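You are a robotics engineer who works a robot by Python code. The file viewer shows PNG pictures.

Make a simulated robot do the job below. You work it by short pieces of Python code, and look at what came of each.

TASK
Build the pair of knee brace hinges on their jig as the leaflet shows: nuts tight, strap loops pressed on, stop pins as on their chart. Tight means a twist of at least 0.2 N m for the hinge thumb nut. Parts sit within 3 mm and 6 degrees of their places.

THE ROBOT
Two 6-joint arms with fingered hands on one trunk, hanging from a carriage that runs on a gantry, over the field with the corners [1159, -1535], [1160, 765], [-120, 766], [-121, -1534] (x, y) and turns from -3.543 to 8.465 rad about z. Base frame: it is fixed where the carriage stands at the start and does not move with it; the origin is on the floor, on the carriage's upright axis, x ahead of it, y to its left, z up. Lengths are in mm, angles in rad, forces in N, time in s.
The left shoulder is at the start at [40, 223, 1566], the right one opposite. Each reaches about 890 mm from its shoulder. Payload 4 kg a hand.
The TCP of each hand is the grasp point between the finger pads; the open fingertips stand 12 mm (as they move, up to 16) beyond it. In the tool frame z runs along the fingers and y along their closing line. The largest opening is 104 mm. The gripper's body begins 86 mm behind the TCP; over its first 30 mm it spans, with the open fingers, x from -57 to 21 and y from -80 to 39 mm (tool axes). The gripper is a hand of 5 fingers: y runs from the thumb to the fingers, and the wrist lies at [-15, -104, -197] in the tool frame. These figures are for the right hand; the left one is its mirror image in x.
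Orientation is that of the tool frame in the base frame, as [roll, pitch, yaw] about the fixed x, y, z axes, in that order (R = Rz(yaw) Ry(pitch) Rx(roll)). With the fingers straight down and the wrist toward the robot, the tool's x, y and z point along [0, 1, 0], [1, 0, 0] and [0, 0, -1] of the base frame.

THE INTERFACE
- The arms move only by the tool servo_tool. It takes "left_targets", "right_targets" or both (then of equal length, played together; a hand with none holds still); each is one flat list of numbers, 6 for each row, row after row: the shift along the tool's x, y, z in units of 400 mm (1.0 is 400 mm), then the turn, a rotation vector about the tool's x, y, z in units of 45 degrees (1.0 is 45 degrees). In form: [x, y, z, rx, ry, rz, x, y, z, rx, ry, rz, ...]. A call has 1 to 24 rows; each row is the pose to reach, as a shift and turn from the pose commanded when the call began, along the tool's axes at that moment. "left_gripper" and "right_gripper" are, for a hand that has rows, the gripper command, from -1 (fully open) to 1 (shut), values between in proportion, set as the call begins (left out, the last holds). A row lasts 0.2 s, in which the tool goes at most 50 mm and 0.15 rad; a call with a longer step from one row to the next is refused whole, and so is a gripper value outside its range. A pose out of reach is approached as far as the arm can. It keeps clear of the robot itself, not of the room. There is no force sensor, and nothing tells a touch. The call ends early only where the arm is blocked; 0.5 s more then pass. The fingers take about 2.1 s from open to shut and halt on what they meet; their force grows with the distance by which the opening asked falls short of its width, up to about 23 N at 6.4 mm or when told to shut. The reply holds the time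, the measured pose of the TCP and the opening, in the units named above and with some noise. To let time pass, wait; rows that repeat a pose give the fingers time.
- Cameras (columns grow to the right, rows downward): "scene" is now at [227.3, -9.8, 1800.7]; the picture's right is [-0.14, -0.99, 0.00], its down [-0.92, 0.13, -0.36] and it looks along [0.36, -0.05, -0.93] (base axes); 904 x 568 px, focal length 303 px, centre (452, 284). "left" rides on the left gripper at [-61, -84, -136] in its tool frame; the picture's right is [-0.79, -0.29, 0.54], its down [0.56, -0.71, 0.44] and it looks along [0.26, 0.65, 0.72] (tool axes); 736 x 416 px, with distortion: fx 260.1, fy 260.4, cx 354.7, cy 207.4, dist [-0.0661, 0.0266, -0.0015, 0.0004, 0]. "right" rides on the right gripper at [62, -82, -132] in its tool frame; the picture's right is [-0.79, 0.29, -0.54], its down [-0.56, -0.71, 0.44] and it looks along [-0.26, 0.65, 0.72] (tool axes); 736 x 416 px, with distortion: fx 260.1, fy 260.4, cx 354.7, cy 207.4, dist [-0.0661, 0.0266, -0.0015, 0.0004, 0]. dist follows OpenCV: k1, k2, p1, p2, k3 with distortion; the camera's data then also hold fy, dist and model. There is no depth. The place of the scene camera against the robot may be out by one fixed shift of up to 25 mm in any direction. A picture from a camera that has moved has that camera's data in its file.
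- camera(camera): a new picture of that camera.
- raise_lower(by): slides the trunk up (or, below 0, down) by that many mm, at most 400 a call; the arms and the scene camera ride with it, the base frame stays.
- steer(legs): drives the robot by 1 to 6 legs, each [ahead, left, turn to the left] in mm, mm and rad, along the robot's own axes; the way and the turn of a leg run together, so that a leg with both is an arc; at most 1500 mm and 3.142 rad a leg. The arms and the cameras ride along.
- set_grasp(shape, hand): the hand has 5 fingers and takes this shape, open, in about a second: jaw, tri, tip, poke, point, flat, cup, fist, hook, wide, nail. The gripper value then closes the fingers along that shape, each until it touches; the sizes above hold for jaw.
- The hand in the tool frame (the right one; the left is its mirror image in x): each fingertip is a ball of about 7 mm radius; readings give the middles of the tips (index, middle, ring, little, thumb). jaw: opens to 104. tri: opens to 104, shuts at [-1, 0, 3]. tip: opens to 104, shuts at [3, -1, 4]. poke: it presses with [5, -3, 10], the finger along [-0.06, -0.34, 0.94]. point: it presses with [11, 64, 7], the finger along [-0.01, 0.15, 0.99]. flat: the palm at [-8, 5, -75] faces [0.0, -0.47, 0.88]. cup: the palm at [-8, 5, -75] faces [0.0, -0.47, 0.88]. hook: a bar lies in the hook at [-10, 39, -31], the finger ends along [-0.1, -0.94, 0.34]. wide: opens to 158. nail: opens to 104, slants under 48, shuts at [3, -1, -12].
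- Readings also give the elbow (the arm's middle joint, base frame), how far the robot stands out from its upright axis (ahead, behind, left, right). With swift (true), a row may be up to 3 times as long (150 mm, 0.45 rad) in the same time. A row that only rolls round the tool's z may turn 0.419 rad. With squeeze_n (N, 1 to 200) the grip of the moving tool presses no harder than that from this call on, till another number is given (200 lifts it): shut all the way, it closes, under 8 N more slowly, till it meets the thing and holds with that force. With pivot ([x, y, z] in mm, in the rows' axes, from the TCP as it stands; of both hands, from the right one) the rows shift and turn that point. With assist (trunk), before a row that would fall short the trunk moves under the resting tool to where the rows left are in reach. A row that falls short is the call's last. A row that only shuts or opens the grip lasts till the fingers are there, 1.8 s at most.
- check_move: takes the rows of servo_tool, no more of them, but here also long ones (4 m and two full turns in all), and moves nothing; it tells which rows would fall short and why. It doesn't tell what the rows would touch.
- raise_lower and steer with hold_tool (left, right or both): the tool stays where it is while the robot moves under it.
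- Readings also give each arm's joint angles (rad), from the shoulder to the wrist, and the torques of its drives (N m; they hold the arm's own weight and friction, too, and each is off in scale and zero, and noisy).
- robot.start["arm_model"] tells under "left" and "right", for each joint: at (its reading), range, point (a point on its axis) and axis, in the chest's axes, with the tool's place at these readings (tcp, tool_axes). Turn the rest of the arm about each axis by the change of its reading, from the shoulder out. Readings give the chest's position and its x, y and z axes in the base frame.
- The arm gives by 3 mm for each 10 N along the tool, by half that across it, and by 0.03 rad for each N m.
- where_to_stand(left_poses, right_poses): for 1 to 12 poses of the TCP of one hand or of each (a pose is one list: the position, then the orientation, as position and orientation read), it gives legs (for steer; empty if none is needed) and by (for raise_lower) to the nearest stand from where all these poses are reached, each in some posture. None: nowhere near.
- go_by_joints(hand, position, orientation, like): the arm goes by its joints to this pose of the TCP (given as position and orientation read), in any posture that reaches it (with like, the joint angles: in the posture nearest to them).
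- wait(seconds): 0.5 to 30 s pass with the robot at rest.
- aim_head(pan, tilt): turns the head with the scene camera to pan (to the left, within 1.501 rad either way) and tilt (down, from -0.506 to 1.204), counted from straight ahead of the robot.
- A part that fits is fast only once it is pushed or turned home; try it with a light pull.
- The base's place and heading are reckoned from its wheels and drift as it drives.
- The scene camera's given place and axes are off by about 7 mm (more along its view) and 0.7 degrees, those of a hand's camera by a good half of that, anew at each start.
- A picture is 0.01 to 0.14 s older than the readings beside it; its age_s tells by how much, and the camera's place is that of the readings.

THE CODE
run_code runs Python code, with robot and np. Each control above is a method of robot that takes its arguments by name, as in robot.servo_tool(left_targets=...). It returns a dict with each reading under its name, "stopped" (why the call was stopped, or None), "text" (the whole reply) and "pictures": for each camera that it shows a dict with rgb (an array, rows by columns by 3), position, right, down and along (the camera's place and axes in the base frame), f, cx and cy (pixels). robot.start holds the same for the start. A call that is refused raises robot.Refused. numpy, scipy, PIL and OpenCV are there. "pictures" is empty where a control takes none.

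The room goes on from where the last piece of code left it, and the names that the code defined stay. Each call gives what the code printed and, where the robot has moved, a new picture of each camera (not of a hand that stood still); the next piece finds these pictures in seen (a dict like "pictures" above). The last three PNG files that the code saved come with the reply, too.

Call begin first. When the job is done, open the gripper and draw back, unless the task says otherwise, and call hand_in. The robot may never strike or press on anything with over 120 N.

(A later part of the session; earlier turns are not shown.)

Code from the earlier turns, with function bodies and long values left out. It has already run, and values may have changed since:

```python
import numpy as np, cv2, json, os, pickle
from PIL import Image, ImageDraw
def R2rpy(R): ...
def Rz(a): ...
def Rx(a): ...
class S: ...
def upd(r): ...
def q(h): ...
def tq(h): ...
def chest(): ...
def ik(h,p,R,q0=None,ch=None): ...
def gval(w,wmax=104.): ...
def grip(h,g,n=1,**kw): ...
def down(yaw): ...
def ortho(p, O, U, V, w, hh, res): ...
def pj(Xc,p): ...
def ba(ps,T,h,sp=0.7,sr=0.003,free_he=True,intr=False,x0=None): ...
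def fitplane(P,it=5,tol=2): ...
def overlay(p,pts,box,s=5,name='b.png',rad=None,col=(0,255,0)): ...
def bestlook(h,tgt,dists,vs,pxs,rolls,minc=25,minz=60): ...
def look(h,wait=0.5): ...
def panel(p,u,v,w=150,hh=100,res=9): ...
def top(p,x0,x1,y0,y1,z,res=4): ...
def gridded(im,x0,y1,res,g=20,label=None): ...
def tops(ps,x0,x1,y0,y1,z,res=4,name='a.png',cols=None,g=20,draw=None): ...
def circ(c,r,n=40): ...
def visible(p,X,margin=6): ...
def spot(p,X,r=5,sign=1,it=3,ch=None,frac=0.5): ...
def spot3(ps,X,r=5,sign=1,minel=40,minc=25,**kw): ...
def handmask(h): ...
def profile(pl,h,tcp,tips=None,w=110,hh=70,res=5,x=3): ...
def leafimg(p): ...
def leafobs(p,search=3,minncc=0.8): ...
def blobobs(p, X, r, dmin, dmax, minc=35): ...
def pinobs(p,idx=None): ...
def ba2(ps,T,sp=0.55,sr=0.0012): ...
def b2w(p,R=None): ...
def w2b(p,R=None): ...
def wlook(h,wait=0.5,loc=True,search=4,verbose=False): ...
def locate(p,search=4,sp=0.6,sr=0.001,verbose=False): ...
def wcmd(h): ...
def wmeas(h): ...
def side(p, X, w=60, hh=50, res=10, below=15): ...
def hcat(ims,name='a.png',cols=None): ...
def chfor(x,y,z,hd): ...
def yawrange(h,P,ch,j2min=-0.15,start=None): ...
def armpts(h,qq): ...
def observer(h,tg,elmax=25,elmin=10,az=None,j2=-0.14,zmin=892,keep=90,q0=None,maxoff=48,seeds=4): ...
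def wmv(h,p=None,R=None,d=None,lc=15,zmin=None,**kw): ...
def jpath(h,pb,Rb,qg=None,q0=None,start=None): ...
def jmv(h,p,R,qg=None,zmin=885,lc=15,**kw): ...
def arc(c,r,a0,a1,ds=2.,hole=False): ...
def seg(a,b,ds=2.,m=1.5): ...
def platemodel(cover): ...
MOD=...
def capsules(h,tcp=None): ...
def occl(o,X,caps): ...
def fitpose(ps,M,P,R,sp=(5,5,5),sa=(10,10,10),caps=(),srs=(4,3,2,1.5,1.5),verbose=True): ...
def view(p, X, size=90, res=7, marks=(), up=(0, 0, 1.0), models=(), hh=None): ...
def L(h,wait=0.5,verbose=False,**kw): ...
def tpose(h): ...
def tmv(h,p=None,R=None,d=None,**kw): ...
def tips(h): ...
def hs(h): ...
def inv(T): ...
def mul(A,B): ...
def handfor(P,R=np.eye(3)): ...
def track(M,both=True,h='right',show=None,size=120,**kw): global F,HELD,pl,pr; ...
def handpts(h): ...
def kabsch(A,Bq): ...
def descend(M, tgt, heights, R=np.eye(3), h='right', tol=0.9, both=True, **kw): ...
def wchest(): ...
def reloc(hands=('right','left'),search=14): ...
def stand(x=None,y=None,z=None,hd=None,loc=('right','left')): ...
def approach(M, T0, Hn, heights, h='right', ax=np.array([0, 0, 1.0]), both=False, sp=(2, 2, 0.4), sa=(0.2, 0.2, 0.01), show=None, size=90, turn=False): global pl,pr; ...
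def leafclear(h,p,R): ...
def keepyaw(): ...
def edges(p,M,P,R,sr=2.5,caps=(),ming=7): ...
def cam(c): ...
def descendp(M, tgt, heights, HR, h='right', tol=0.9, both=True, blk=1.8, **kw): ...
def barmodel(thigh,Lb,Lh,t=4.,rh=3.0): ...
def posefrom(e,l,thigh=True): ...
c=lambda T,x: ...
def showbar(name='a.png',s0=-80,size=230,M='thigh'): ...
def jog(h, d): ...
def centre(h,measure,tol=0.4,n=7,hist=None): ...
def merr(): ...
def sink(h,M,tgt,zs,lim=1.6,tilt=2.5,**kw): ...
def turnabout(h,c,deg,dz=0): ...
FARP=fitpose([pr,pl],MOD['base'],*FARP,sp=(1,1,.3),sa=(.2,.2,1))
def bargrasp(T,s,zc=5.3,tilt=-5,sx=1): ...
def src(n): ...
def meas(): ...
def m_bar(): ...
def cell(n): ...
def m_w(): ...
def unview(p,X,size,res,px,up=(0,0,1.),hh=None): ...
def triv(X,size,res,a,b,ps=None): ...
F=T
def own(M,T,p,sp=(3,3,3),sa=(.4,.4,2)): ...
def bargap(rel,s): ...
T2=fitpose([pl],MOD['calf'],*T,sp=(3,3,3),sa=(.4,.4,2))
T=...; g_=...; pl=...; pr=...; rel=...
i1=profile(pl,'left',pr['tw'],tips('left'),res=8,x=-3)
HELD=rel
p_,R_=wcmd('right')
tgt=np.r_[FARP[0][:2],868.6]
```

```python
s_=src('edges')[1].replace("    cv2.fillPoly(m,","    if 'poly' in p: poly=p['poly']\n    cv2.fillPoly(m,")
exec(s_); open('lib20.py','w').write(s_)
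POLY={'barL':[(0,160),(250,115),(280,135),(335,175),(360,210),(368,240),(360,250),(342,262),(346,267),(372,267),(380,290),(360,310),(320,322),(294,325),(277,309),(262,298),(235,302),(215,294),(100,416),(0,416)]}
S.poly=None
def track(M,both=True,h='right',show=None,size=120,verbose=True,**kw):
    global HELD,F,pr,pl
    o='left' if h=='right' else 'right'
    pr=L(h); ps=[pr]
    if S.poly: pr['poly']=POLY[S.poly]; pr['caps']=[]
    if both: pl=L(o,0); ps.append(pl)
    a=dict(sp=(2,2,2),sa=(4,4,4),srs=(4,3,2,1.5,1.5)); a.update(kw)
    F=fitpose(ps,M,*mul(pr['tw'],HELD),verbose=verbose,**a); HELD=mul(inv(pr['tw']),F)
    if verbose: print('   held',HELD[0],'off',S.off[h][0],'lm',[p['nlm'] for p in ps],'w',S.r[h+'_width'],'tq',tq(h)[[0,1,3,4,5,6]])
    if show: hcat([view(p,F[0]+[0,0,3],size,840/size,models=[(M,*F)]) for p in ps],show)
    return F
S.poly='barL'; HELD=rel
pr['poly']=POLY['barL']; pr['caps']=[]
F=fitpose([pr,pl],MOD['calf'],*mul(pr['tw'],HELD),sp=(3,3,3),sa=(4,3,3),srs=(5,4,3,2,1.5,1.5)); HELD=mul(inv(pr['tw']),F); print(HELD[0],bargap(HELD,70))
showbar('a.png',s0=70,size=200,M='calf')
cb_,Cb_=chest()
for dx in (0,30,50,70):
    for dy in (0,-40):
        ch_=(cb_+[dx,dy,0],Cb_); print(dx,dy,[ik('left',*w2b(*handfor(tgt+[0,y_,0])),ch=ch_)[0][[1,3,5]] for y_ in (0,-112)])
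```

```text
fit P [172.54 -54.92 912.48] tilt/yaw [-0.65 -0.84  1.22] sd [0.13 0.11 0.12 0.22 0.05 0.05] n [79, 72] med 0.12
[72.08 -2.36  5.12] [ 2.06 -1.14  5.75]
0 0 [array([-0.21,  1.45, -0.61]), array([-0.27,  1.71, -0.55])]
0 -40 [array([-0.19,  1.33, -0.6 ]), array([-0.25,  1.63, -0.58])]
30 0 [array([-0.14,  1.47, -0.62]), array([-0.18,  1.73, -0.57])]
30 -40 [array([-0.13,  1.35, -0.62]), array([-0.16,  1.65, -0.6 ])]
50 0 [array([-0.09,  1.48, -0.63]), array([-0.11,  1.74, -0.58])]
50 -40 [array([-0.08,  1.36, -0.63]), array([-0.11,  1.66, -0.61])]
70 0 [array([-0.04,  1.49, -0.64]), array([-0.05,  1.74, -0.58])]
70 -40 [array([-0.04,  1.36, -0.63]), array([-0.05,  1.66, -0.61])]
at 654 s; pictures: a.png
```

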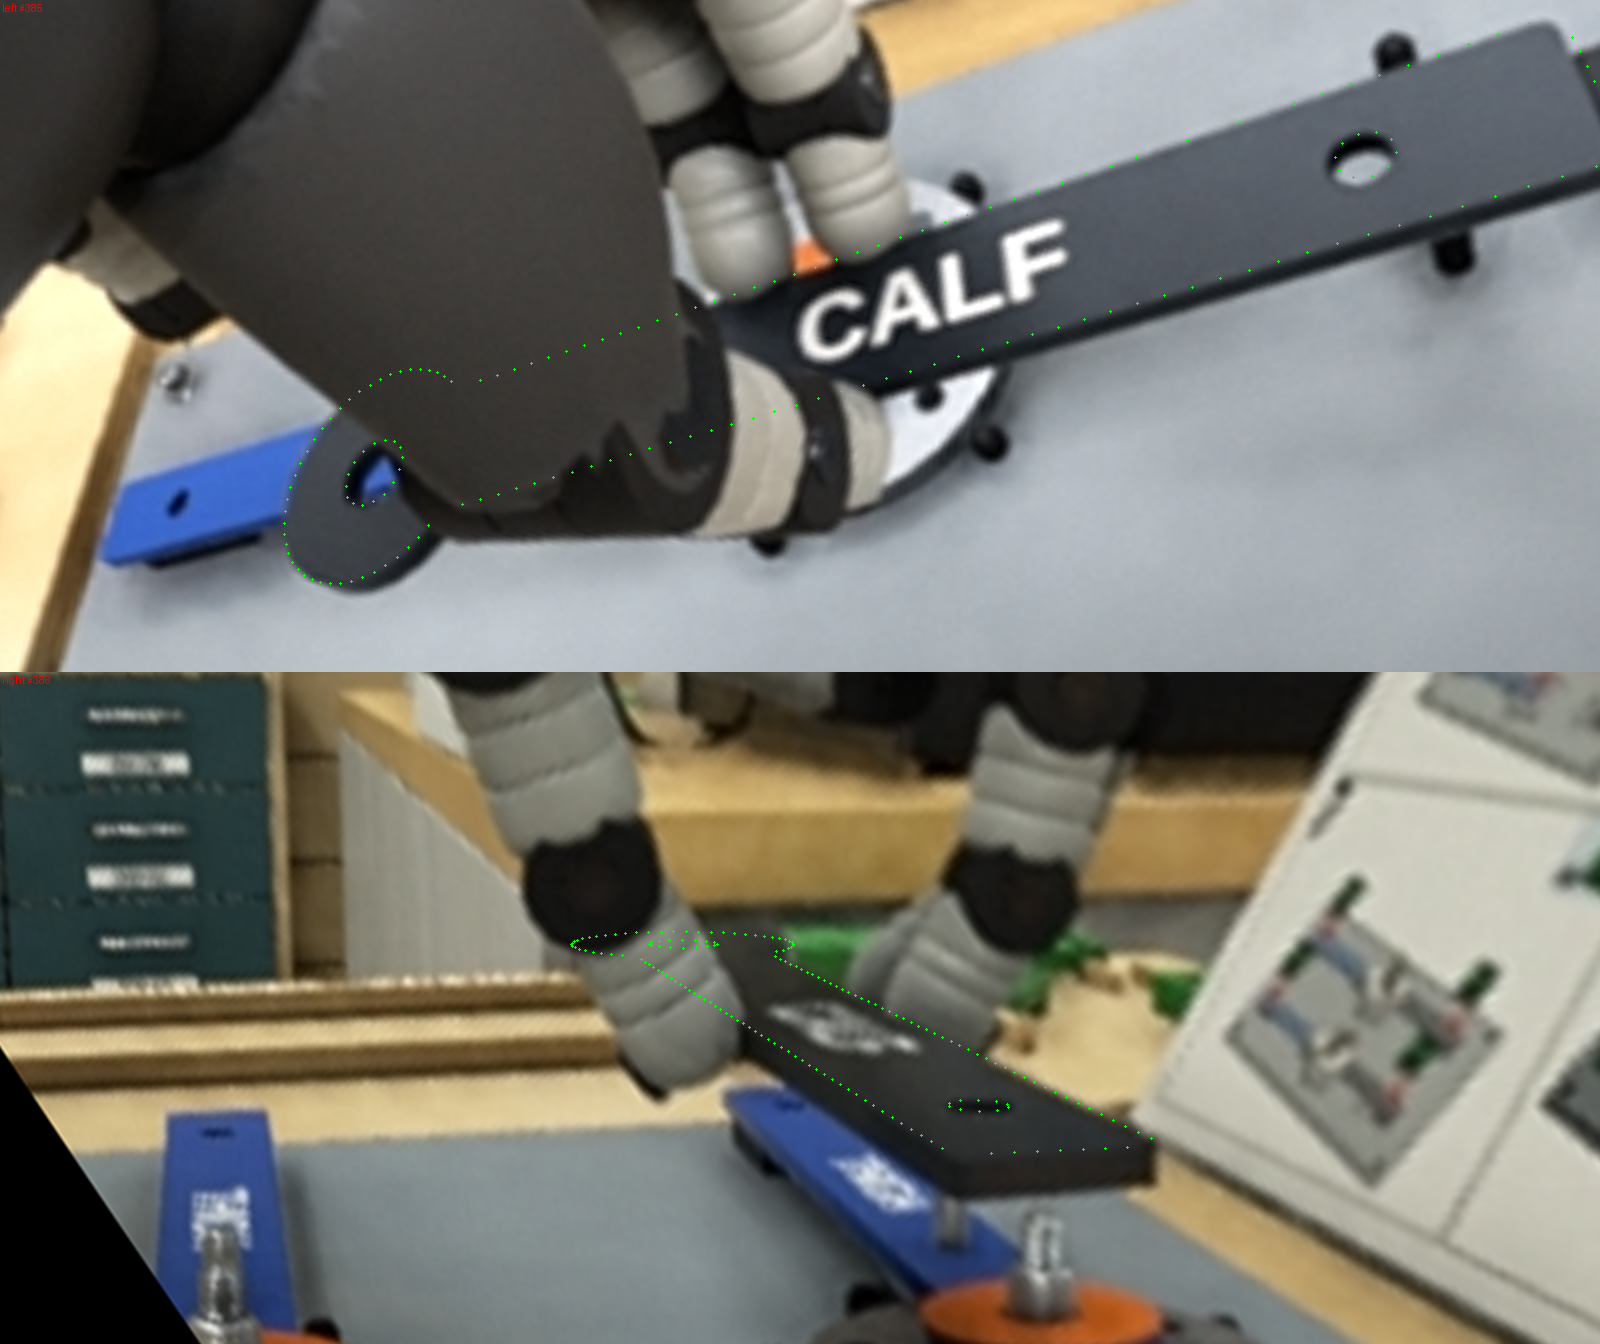

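```python
E_=MOD['calf']['E']; MOD['calf_full']=dict(MOD['calf']); MOD['calf']=dict(MOD['calf'],E=E_[E_[:,0]<159.5])
stand(514,-475,1490)
oR=observer('right',(250,-13,872),zmin=903,maxoff=42,az=(172,3),elmax=22,q0=q('right'),seeds=1)
hp_=oR[0]+handpts('right')@oR[1].T; print('lowest beyond x=700',hp_[hp_[:,0]>690][:,2].min())
jmv('right',*oR,zmin=895)
tmv('left',*handfor(tgt+[0,0,42]),step=15); tmv('left',*handfor(tgt+[0,0,22]),step=6)
track(MOD['calf'],h='left',sa=(4,3,3)); B=fitpose([pr,pl],MOD['base'],*FARP,sp=(1,1,.3),sa=(.2,.2,1))
showbar('a.png',s0=70,size=200,M='calf')
```

```text
stand [ 513.62 -475.04 1489.61] hd 89.58
  reloc right n 65 med 0.07 dp [ 1.42 -0.1   0.02] [ 0.01 -0.11  0.05]
  reloc left n 61 med 0.05 dp [-0.32  1.11  0.37] [ 0.03 -0.05 -0.1 ]
  WB yaw -0.11 shift at the jig [0.17 0.47 0.2 ] chest [ 513.98 -474.6  1489.8 ]
observer right p [443.5   62.68 969.15] d 327 px 116 192 el 15 az 169 cost 242 zmin 903 x range 416.0 737.0 q [ 0.34 -0.14  0.    0.85  1.77 -1.06 -2.28]
lowest beyond x=700 983.5792186192677
fit P [217.07 -13.73 891.13] tilt/yaw [-4.36 -6.2  -3.37] sd [1.11 0.79 0.61 1.95 0.24 0.69] n [10, 28] med 0.37
   held [74.36 -3.04  5.22] off [-0.12  0.02  0.78] lm [50, 70] w 12.7 tq [ 7.46 -0.68  8.14 -0.68  0.84 -0.05]
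fit P [219.92 -12.86 857.9 ] tilt/yaw [-0.04 -0.06 -0.27] sd [0.1  0.05 0.06 0.09 0.1  0.17] n [134, 183] med 0.20
at 660 s; pictures: scene, right, left, a.png
```

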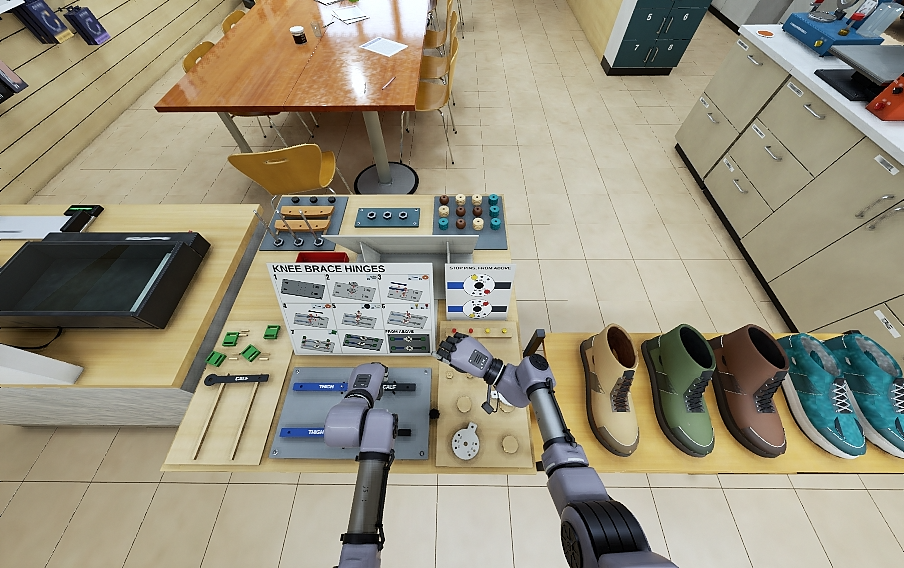

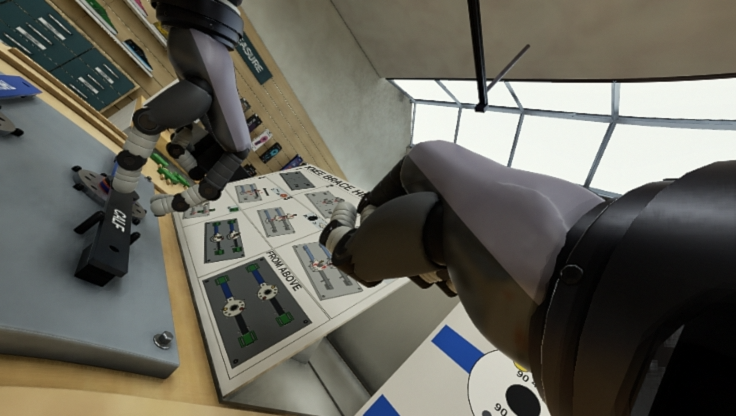

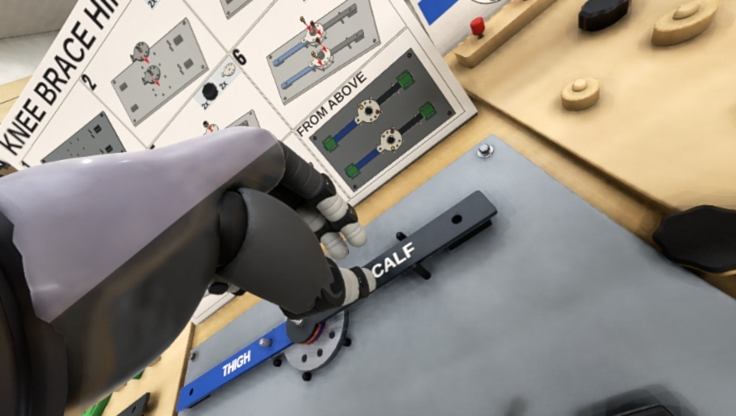

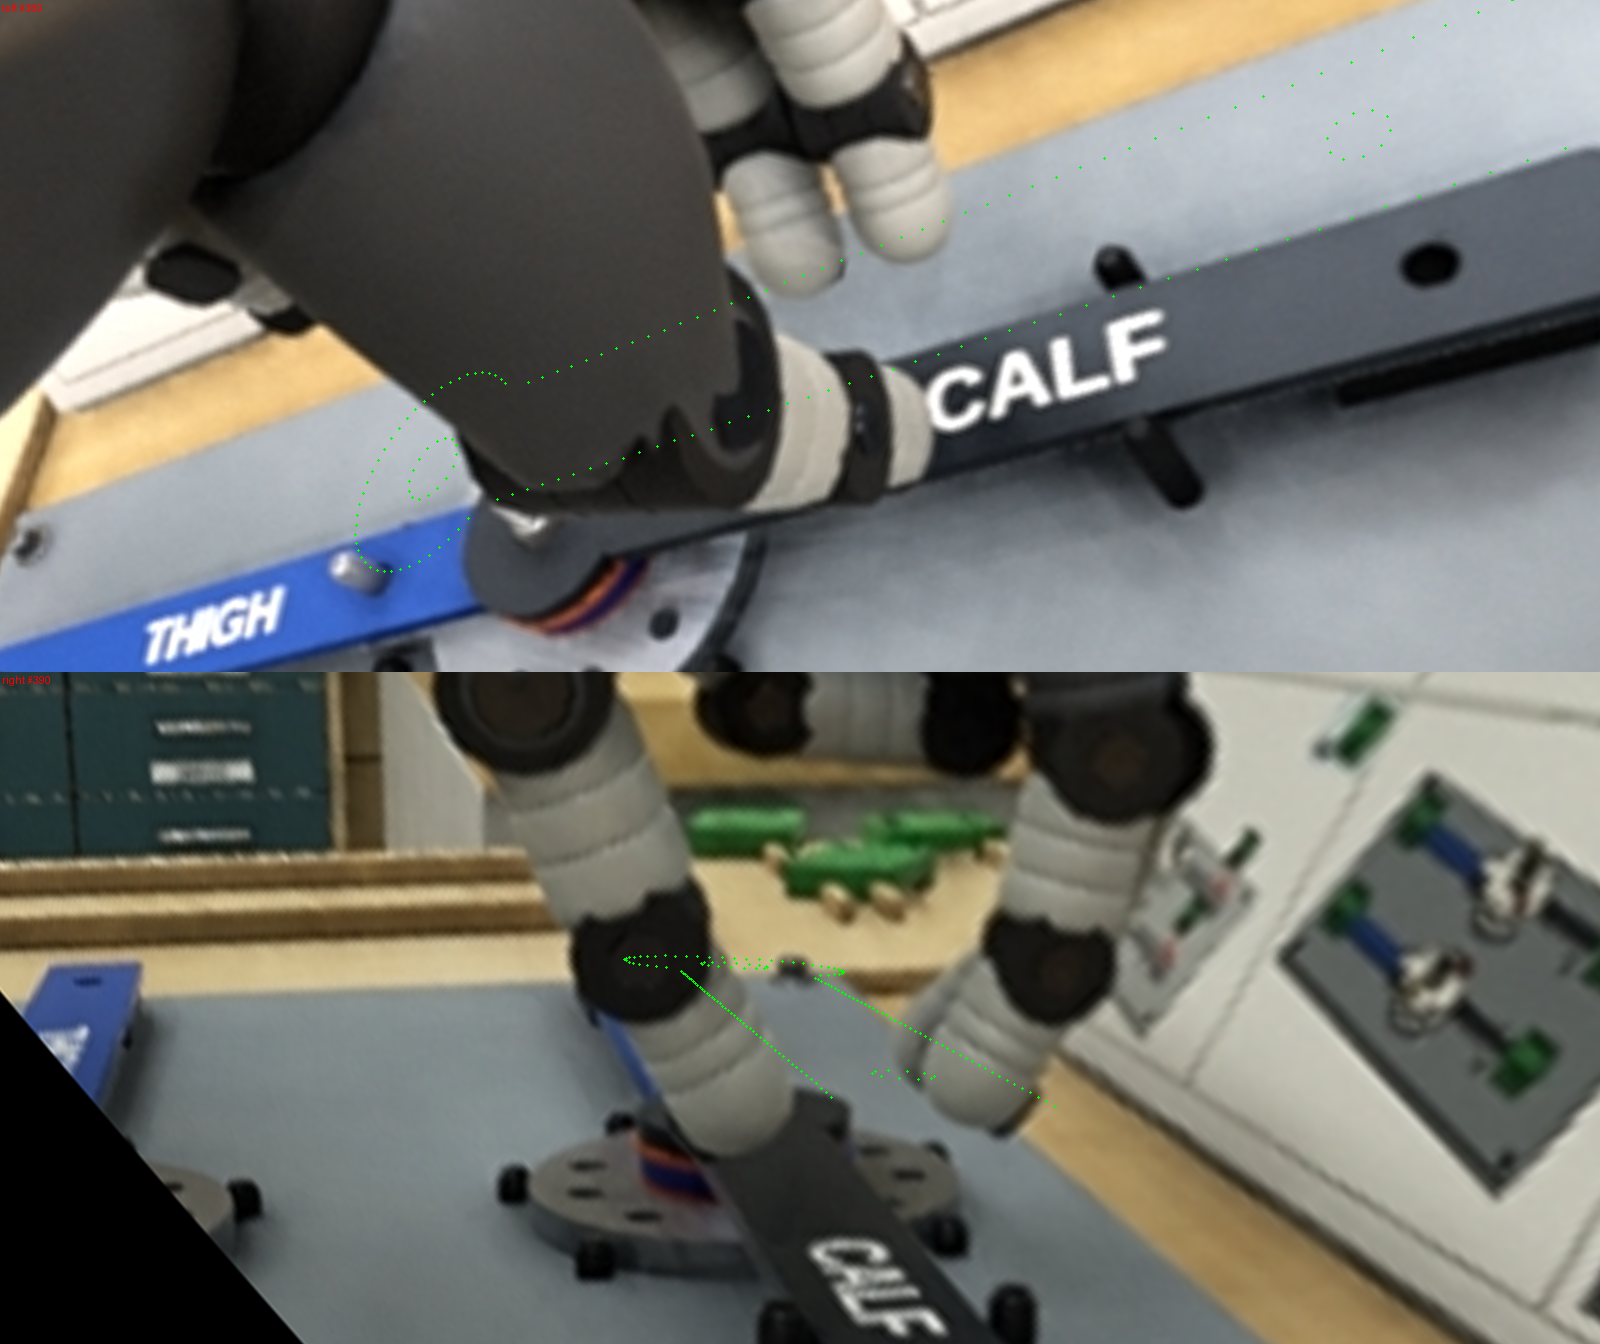

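```python
print([(l['time'],l['left_width']) for l in S.log[-14:] if 'left_width' in l])
S.poly=None
wmv('left',d=[0,0,25],step=8); grip('left',gval(32))
wmv('left',[200,-60,935],down(90),step=20)
pr=L('left'); pl=L('right',0)
F=fitpose([pr,pl],MOD['calf'],tgt+[0,0,1],np.eye(3),sp=(2,2,3),sa=(3,3,2),srs=(5,4,3,2,1.5,1.5)); B=fitpose([pr,pl],MOD['base'],*FARP,sp=(1,1,.3),sa=(.2,.2,1))
showbar('a.png',s0=60,size=220,M='calf')
hcat([view(p,tgt,70,12,models=[(MOD['calf'],*F)]) for p in (pr,pl)],'b.png')
```

```text
[(653.8, 17.0), (655.0, 17.0), (655.8, 17.0), (656.3, 17.0), (657.1, 16.8), (658.4, 16.5), (659.6, 17.1), (660.1, 12.7)]
fit P [219.09 -12.64 868.41] tilt/yaw [-1.7   0.26 -0.18] sd [0.14 0.1  0.11 0.27 0.19 0.14] n [114, 89] med 0.15
fit P [219.72 -12.9  857.81] tilt/yaw [-0.09  0.02 -0.29] sd [0.07 0.05 0.05 0.08 0.1  0.16] n [164, 195] med 0.19
at 664 s; pictures: scene, left, a.png, b.png
```

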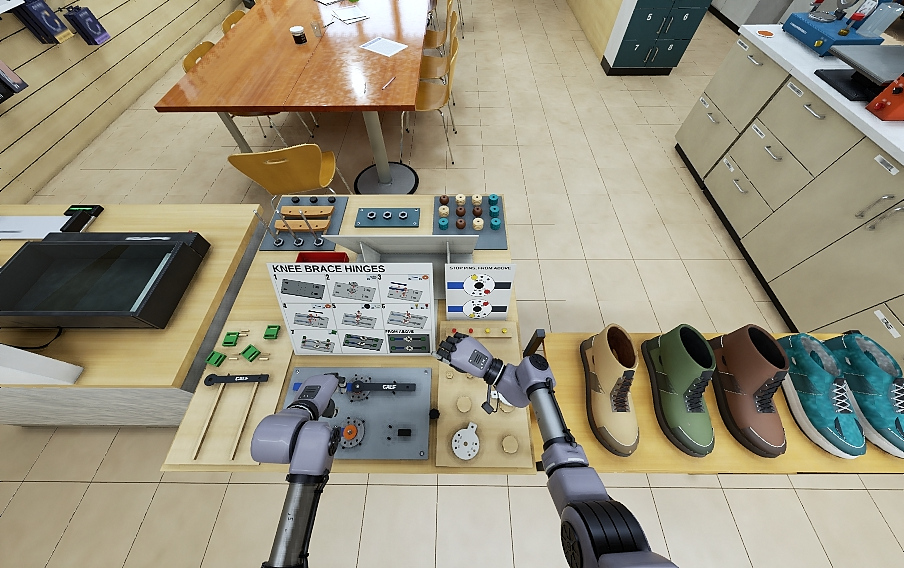

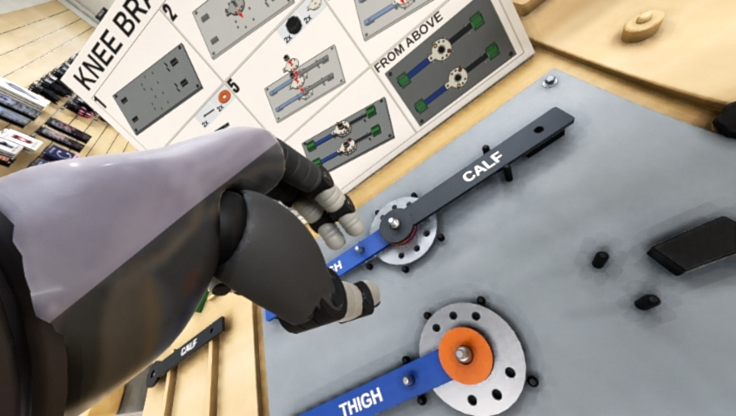

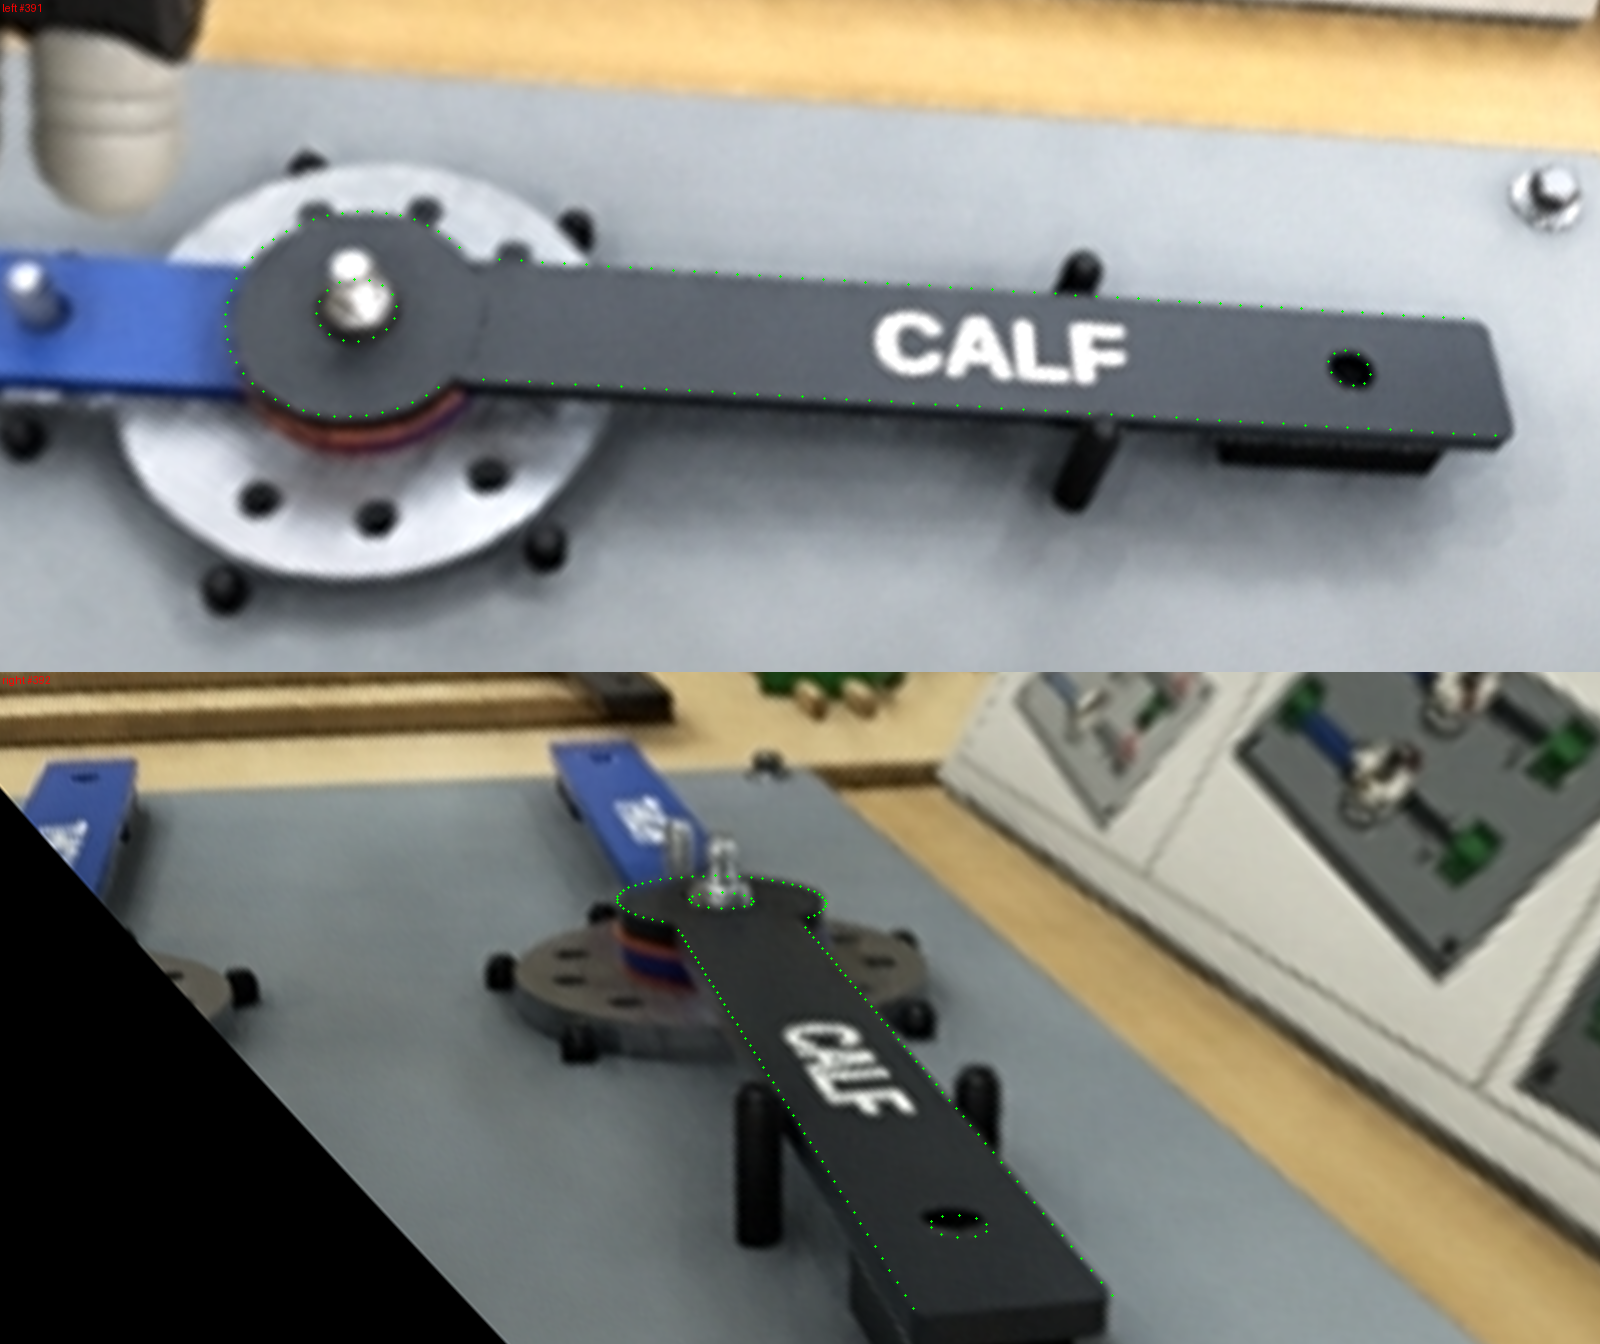

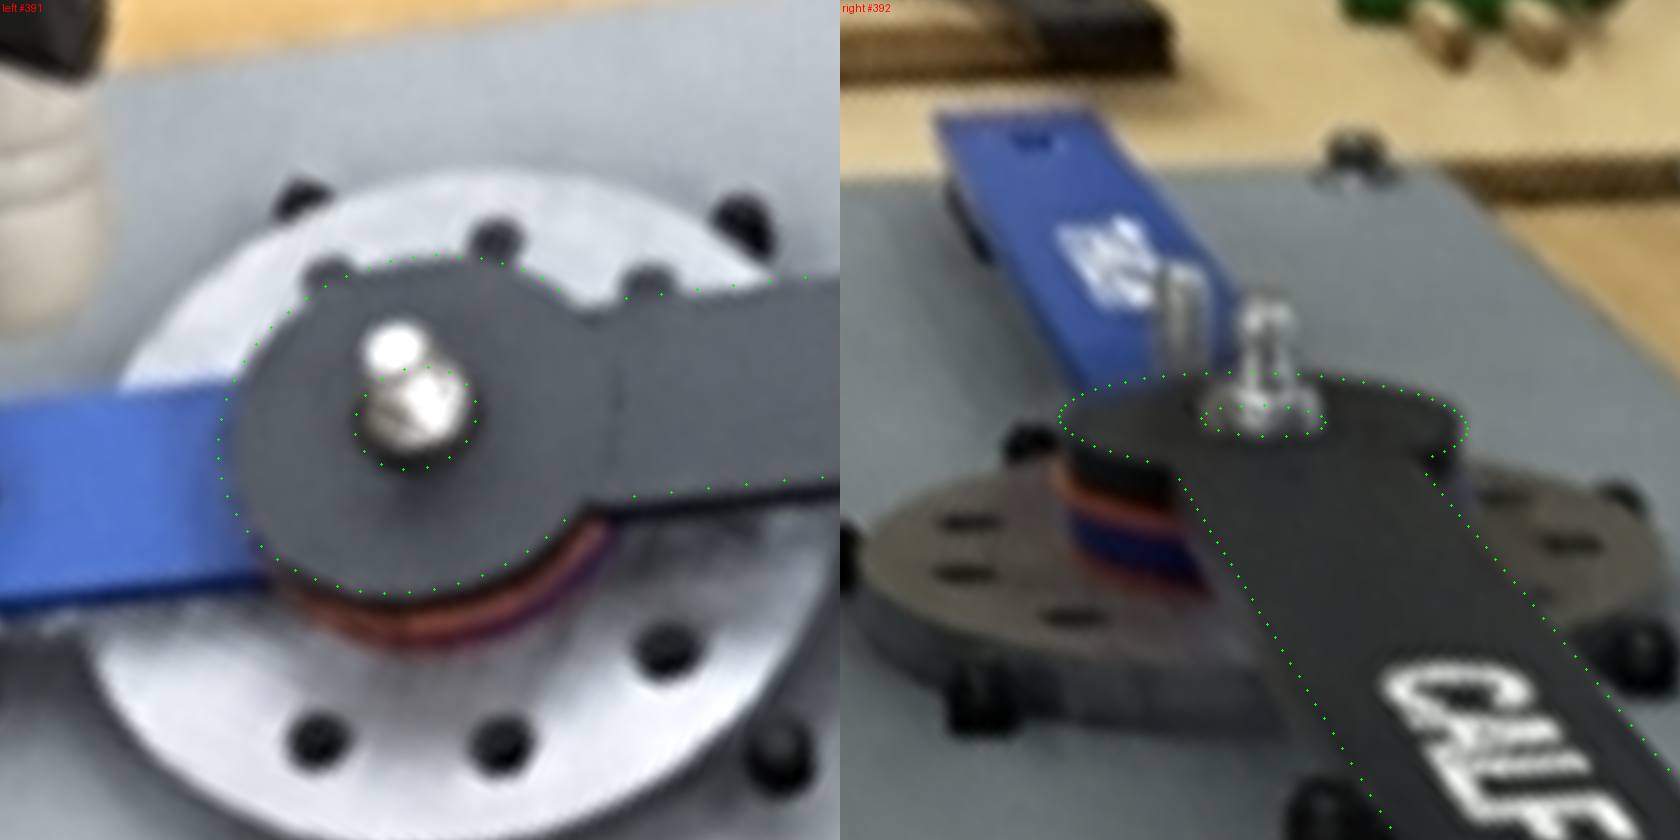

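```python
CAF=F
wmv('left',[250,-45,935],down(90)@Rx(-5))
stand(y=-500,loc=None)
oR=observer('right',(250,-125,872),zmin=903,maxoff=42,az=(172,3),elmax=22,q0=q('right'),seeds=1)
jmv('right',*oR,zmin=895); qRn=q('right')
p_,R_=wcmd('right'); print(leafclear('right',p_+[-380,75,0],R_))
stand(136,-425,1490)
T0=(np.array([-200.7,6.9,860.8]),Rz(2.0)); Hn=bargrasp(T0,70,zc=4.2)
T=approach(MOD['calf'],T0,Hn,[40,20,8],h='left',both=True,sp=(2,2,.6),sa=(.3,.2,1.5),turn=False)
F=T; showbar('a.png',s0=70,size=200,M='calf')
```

```text
stand [ 514.84 -498.7  1488.8 ] hd 89.56
observer right p [436.58 -34.01 969.29] d 335 px 118 240 el 15 az 175 cost 248 zmin 903 x range 417.0 738.0 q [ 0.21 -0.14  0.    1.02  1.73 -1.21 -2.04]
42.90390762148466
stand [ 132.98 -426.56 1490.2 ] hd 90.11
RELOC FAILED
  z 40 part [-200.29    7.07  862.02] [-0.79 -0.09  1.92] in hand [72.55 -5.38 40.83] err [ 1.55 -3.75 -1.38] off [1.95 0.43 0.01] lm 5 tq [6.41 8.37 0.82]
  z 20 part [-200.65    6.33  862.5 ] [-0.57 -0.3   1.77] in hand [69.94 -4.47 22.07] err [-1.06 -2.84 -0.13] off [0.52 0.61 0.49] lm 2 tq [6.46 7.92 0.86]
  z 8 part [-201.17    6.28  862.39] [-0.15 -0.53  1.52] in hand [70.35 -1.24 11.21] err [-0.65  0.39  1.  ] off [-0.61 -0.17  1.25] lm 0 tq [6.55 7.64 0.79]
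at 677 s; pictures: scene, right, left, a.png
```

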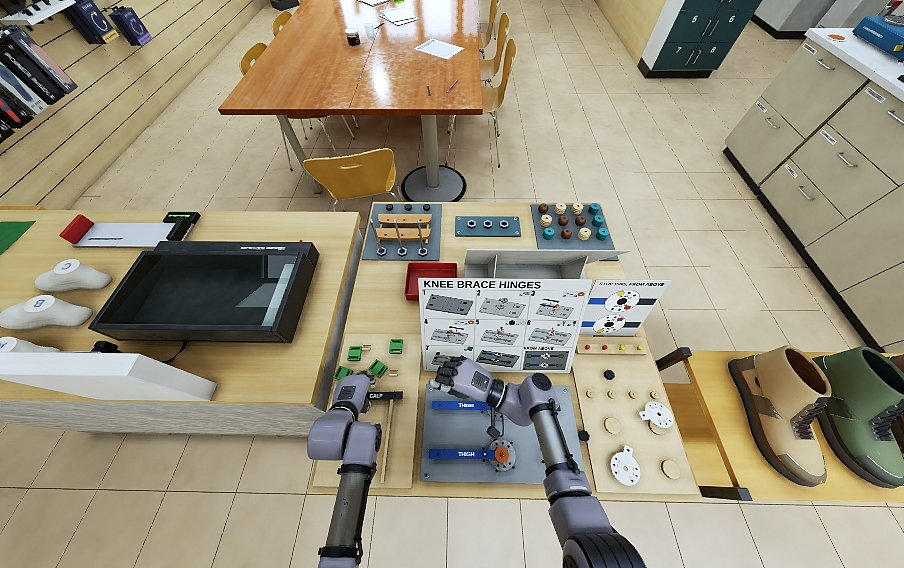

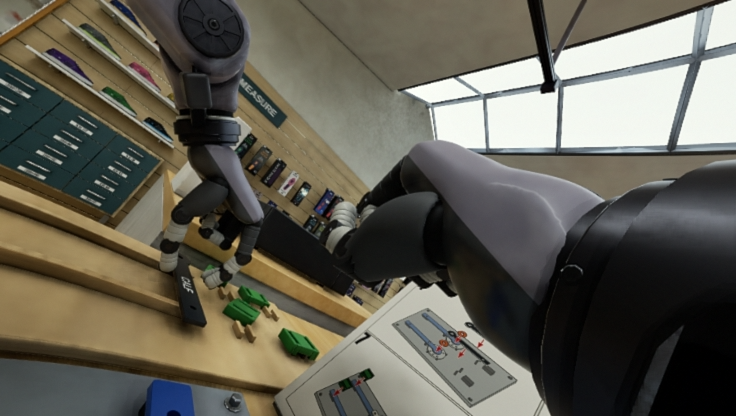

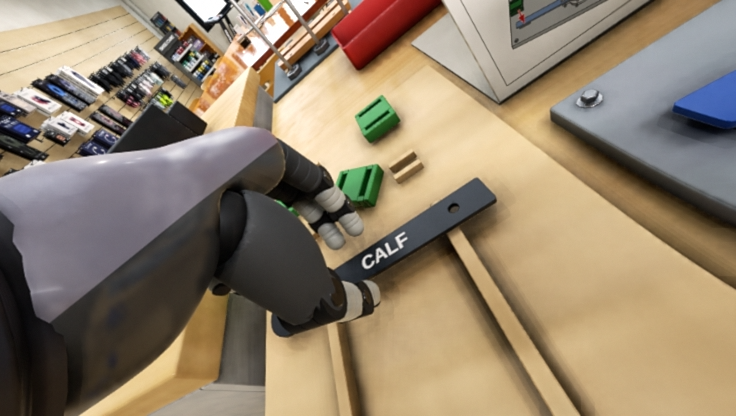

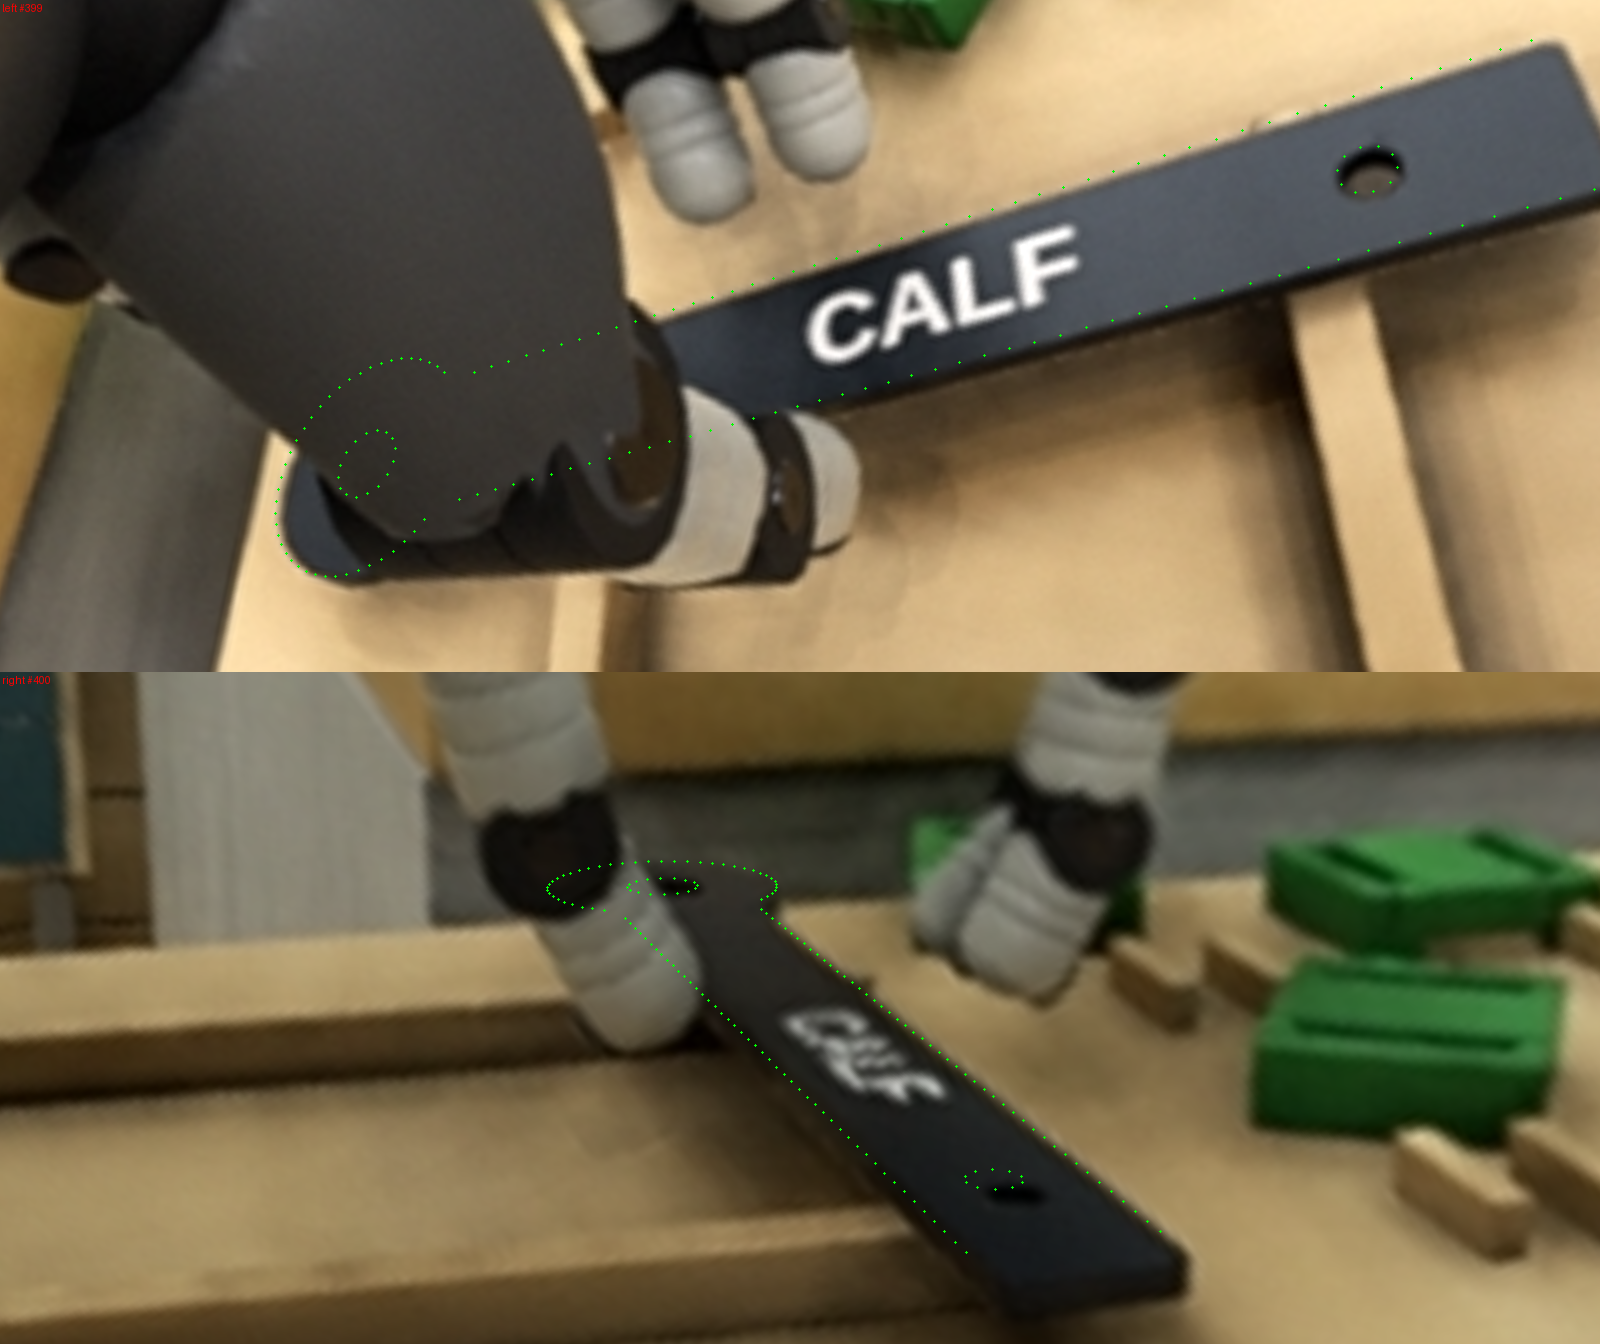

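```python
def section(M,T,s,pl,pr,h='left',x=0,res=12):
    T2=fitpose([pl],M,T[0],Rz(np.degrees(R2rpy(T[1])[2])),sp=(.3,3,3),sa=(.2,.2,1.5),verbose=False)
    ti=inv(pr['tw']); rel=mul(ti,T2); w,hh=70,40; t,R=pr['tw']
    im=Image.fromarray(ortho(pl,t+R@np.array([x,w/2,-hh+20]),-R[:,1],R[:,2],w,hh,res)); d=ImageDraw.Draw(im)
    def to(Q):
        o=ti[0]+ti[1]@pl['position']; Q=np.array(Q,float).reshape(-1,3); Q=o+(Q-o)*((x-o[0])/(Q[:,0]-o[0]))[:,None]
        return [((w/2-a[1])*res,(a[2]+hh-20)*res) for a in Q]
    ss=(x-rel[0][0])/rel[1][0,0]
    d.line(to([rel[0]+rel[1]@[ss,a,b] for a,b in [(-10,0),(10,0),(10,-4),(-10,-4),(-10,0)]]),fill=(255,0,255))
    for k,r in ((0,7),(4,8.3)):
        X,Y=to(tips(h)[k])[0]; d.ellipse([X-r*res,Y-r*res,X+r*res,Y+r*res],outline=(0,255,0)); d.line([(X-5,Y),(X+5,Y)],fill=(0,255,0))
    print('section mid',rel[0]+rel[1]@[ss,0,-2]); return np.array(im),rel[0]+rel[1]@[ss,0,-2]
i1,m_=section(MOD['calf_full'],T,70,pl,pr)
wmv('left',d=[0,0,-(m_[2]-4.2)+2.5],step=2.5); pr=L('left'); pl=L('right',0)
i2,m_=section(MOD['calf_full'],T,70,pl,pr); hs('left')
hcat([i1,i2],'a.png')
```

```text
section mid [ 0.   -1.01 13.68]
section mid [ 0.   -0.74  6.43]
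left t 678.6 meas-cmd [-0.61  0.13  1.03] [-0.08  0.09  0.07] w 32.3 tq [ 7.19  0.55  7.81 -0.69  0.87 -0.02] tips [[-8.0, 23.4, 3.8], [10.4, 23.3, 4.1], [0.0, -23.7, 2.2]]
at 679 s; pictures: scene, left, a.png
```

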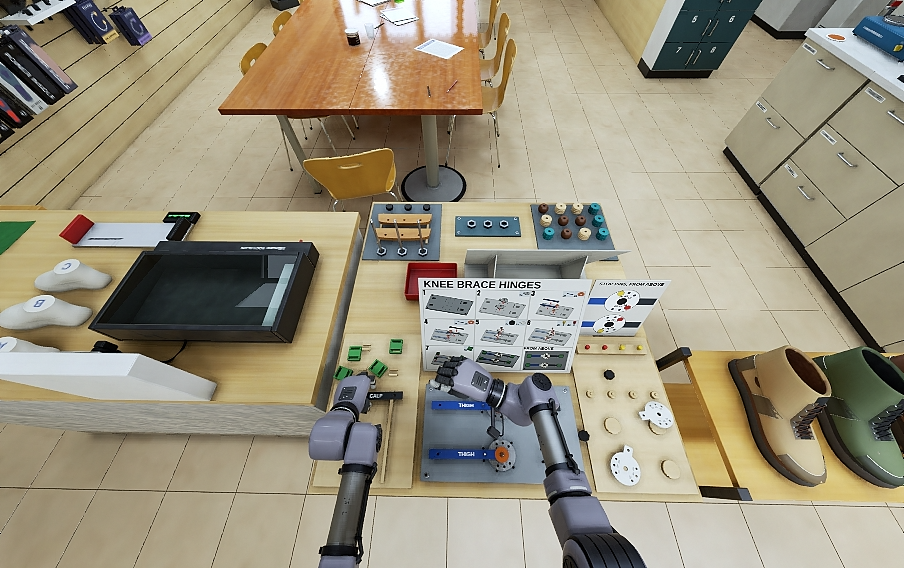

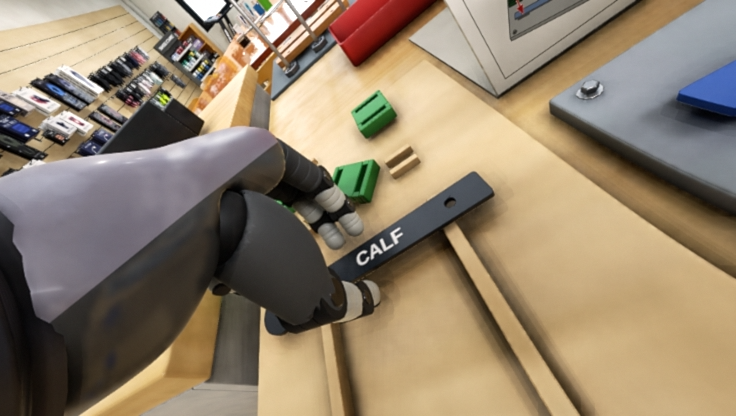

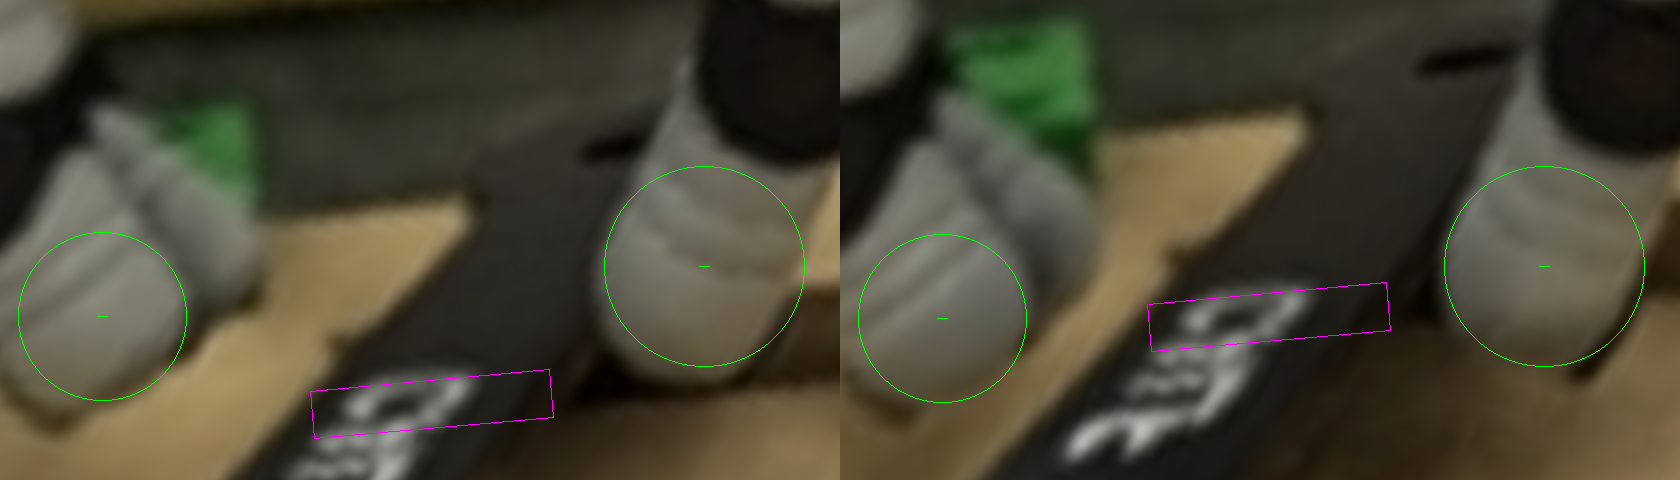

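```python
wmv('left',d=[0,0,-1.4],step=2.5); pr=L('left'); pl=L('right',0)
i1,m_=section(MOD['calf_full'],T,70,pl,pr); hs('left')
T=fitpose([pr,pl],MOD['calf'],*T,sp=(2,2,1),sa=(.3,.2,1.5)); HELD=mul(inv(pr['tw']),T)
grip('left',gval(15),squeeze_n=5); upd(robot.wait(seconds=0.5))
wmv('left',d=[0,0,8],step=2)
S.poly='barL'; track(MOD['calf'],h='left',sa=(4,3,3),srs=(5,4,3,2,1.5,1.5)); hs('left'); print(bargap(HELD,70))
hcat([i1,profile(pl,'left',pr['tw'],tips('left'),w=70,hh=40,res=12,x=0)],'b.png')
showbar('a.png',s0=70,size=200,M='calf')
```

```text
section mid [ 0.   -1.48  3.96]
left t 679.7 meas-cmd [-0.11  1.13  0.03] [-0.08  0.09  0.07] w 32.3 tq [ 7.06  0.35  7.82 -0.62  0.8  -0.07] tips [[-8.0, 23.4, 3.8], [10.4, 23.3, 4.1], [0.0, -23.7, 2.2]]
fit P [-201.62    6.72  862.18] tilt/yaw [-0.66 -0.45  1.62] sd [1.23 0.3  0.33 0.29 0.15 0.15] n [61, 68] med 0.21
fit P [-198.62    4.39  869.72] tilt/yaw [-1.68 -0.15  4.16] sd [0.58 0.28 0.44 0.39 0.19 0.14] n [73, 52] med 0.09
   held [69.54 -3.6   2.44] off [0.99 1.03 0.43] lm [0, 0] w 17.0 tq [ 7.39  0.45  7.82 -0.66  0.91 -0.09]
left t 683.1 meas-cmd [0.99 1.03 0.43] [-0.08  0.09  0.07] w 17.0 tq [ 7.39  0.45  7.82 -0.66  0.91 -0.09] tips [[-6.5, 14.7, 4.1], [9.8, 14.3, 3.6], [-0.5, -17.0, 2.7]]
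[-0.43 -1.66  4.36]
at 683 s; pictures: scene, left, b.png, a.png
```

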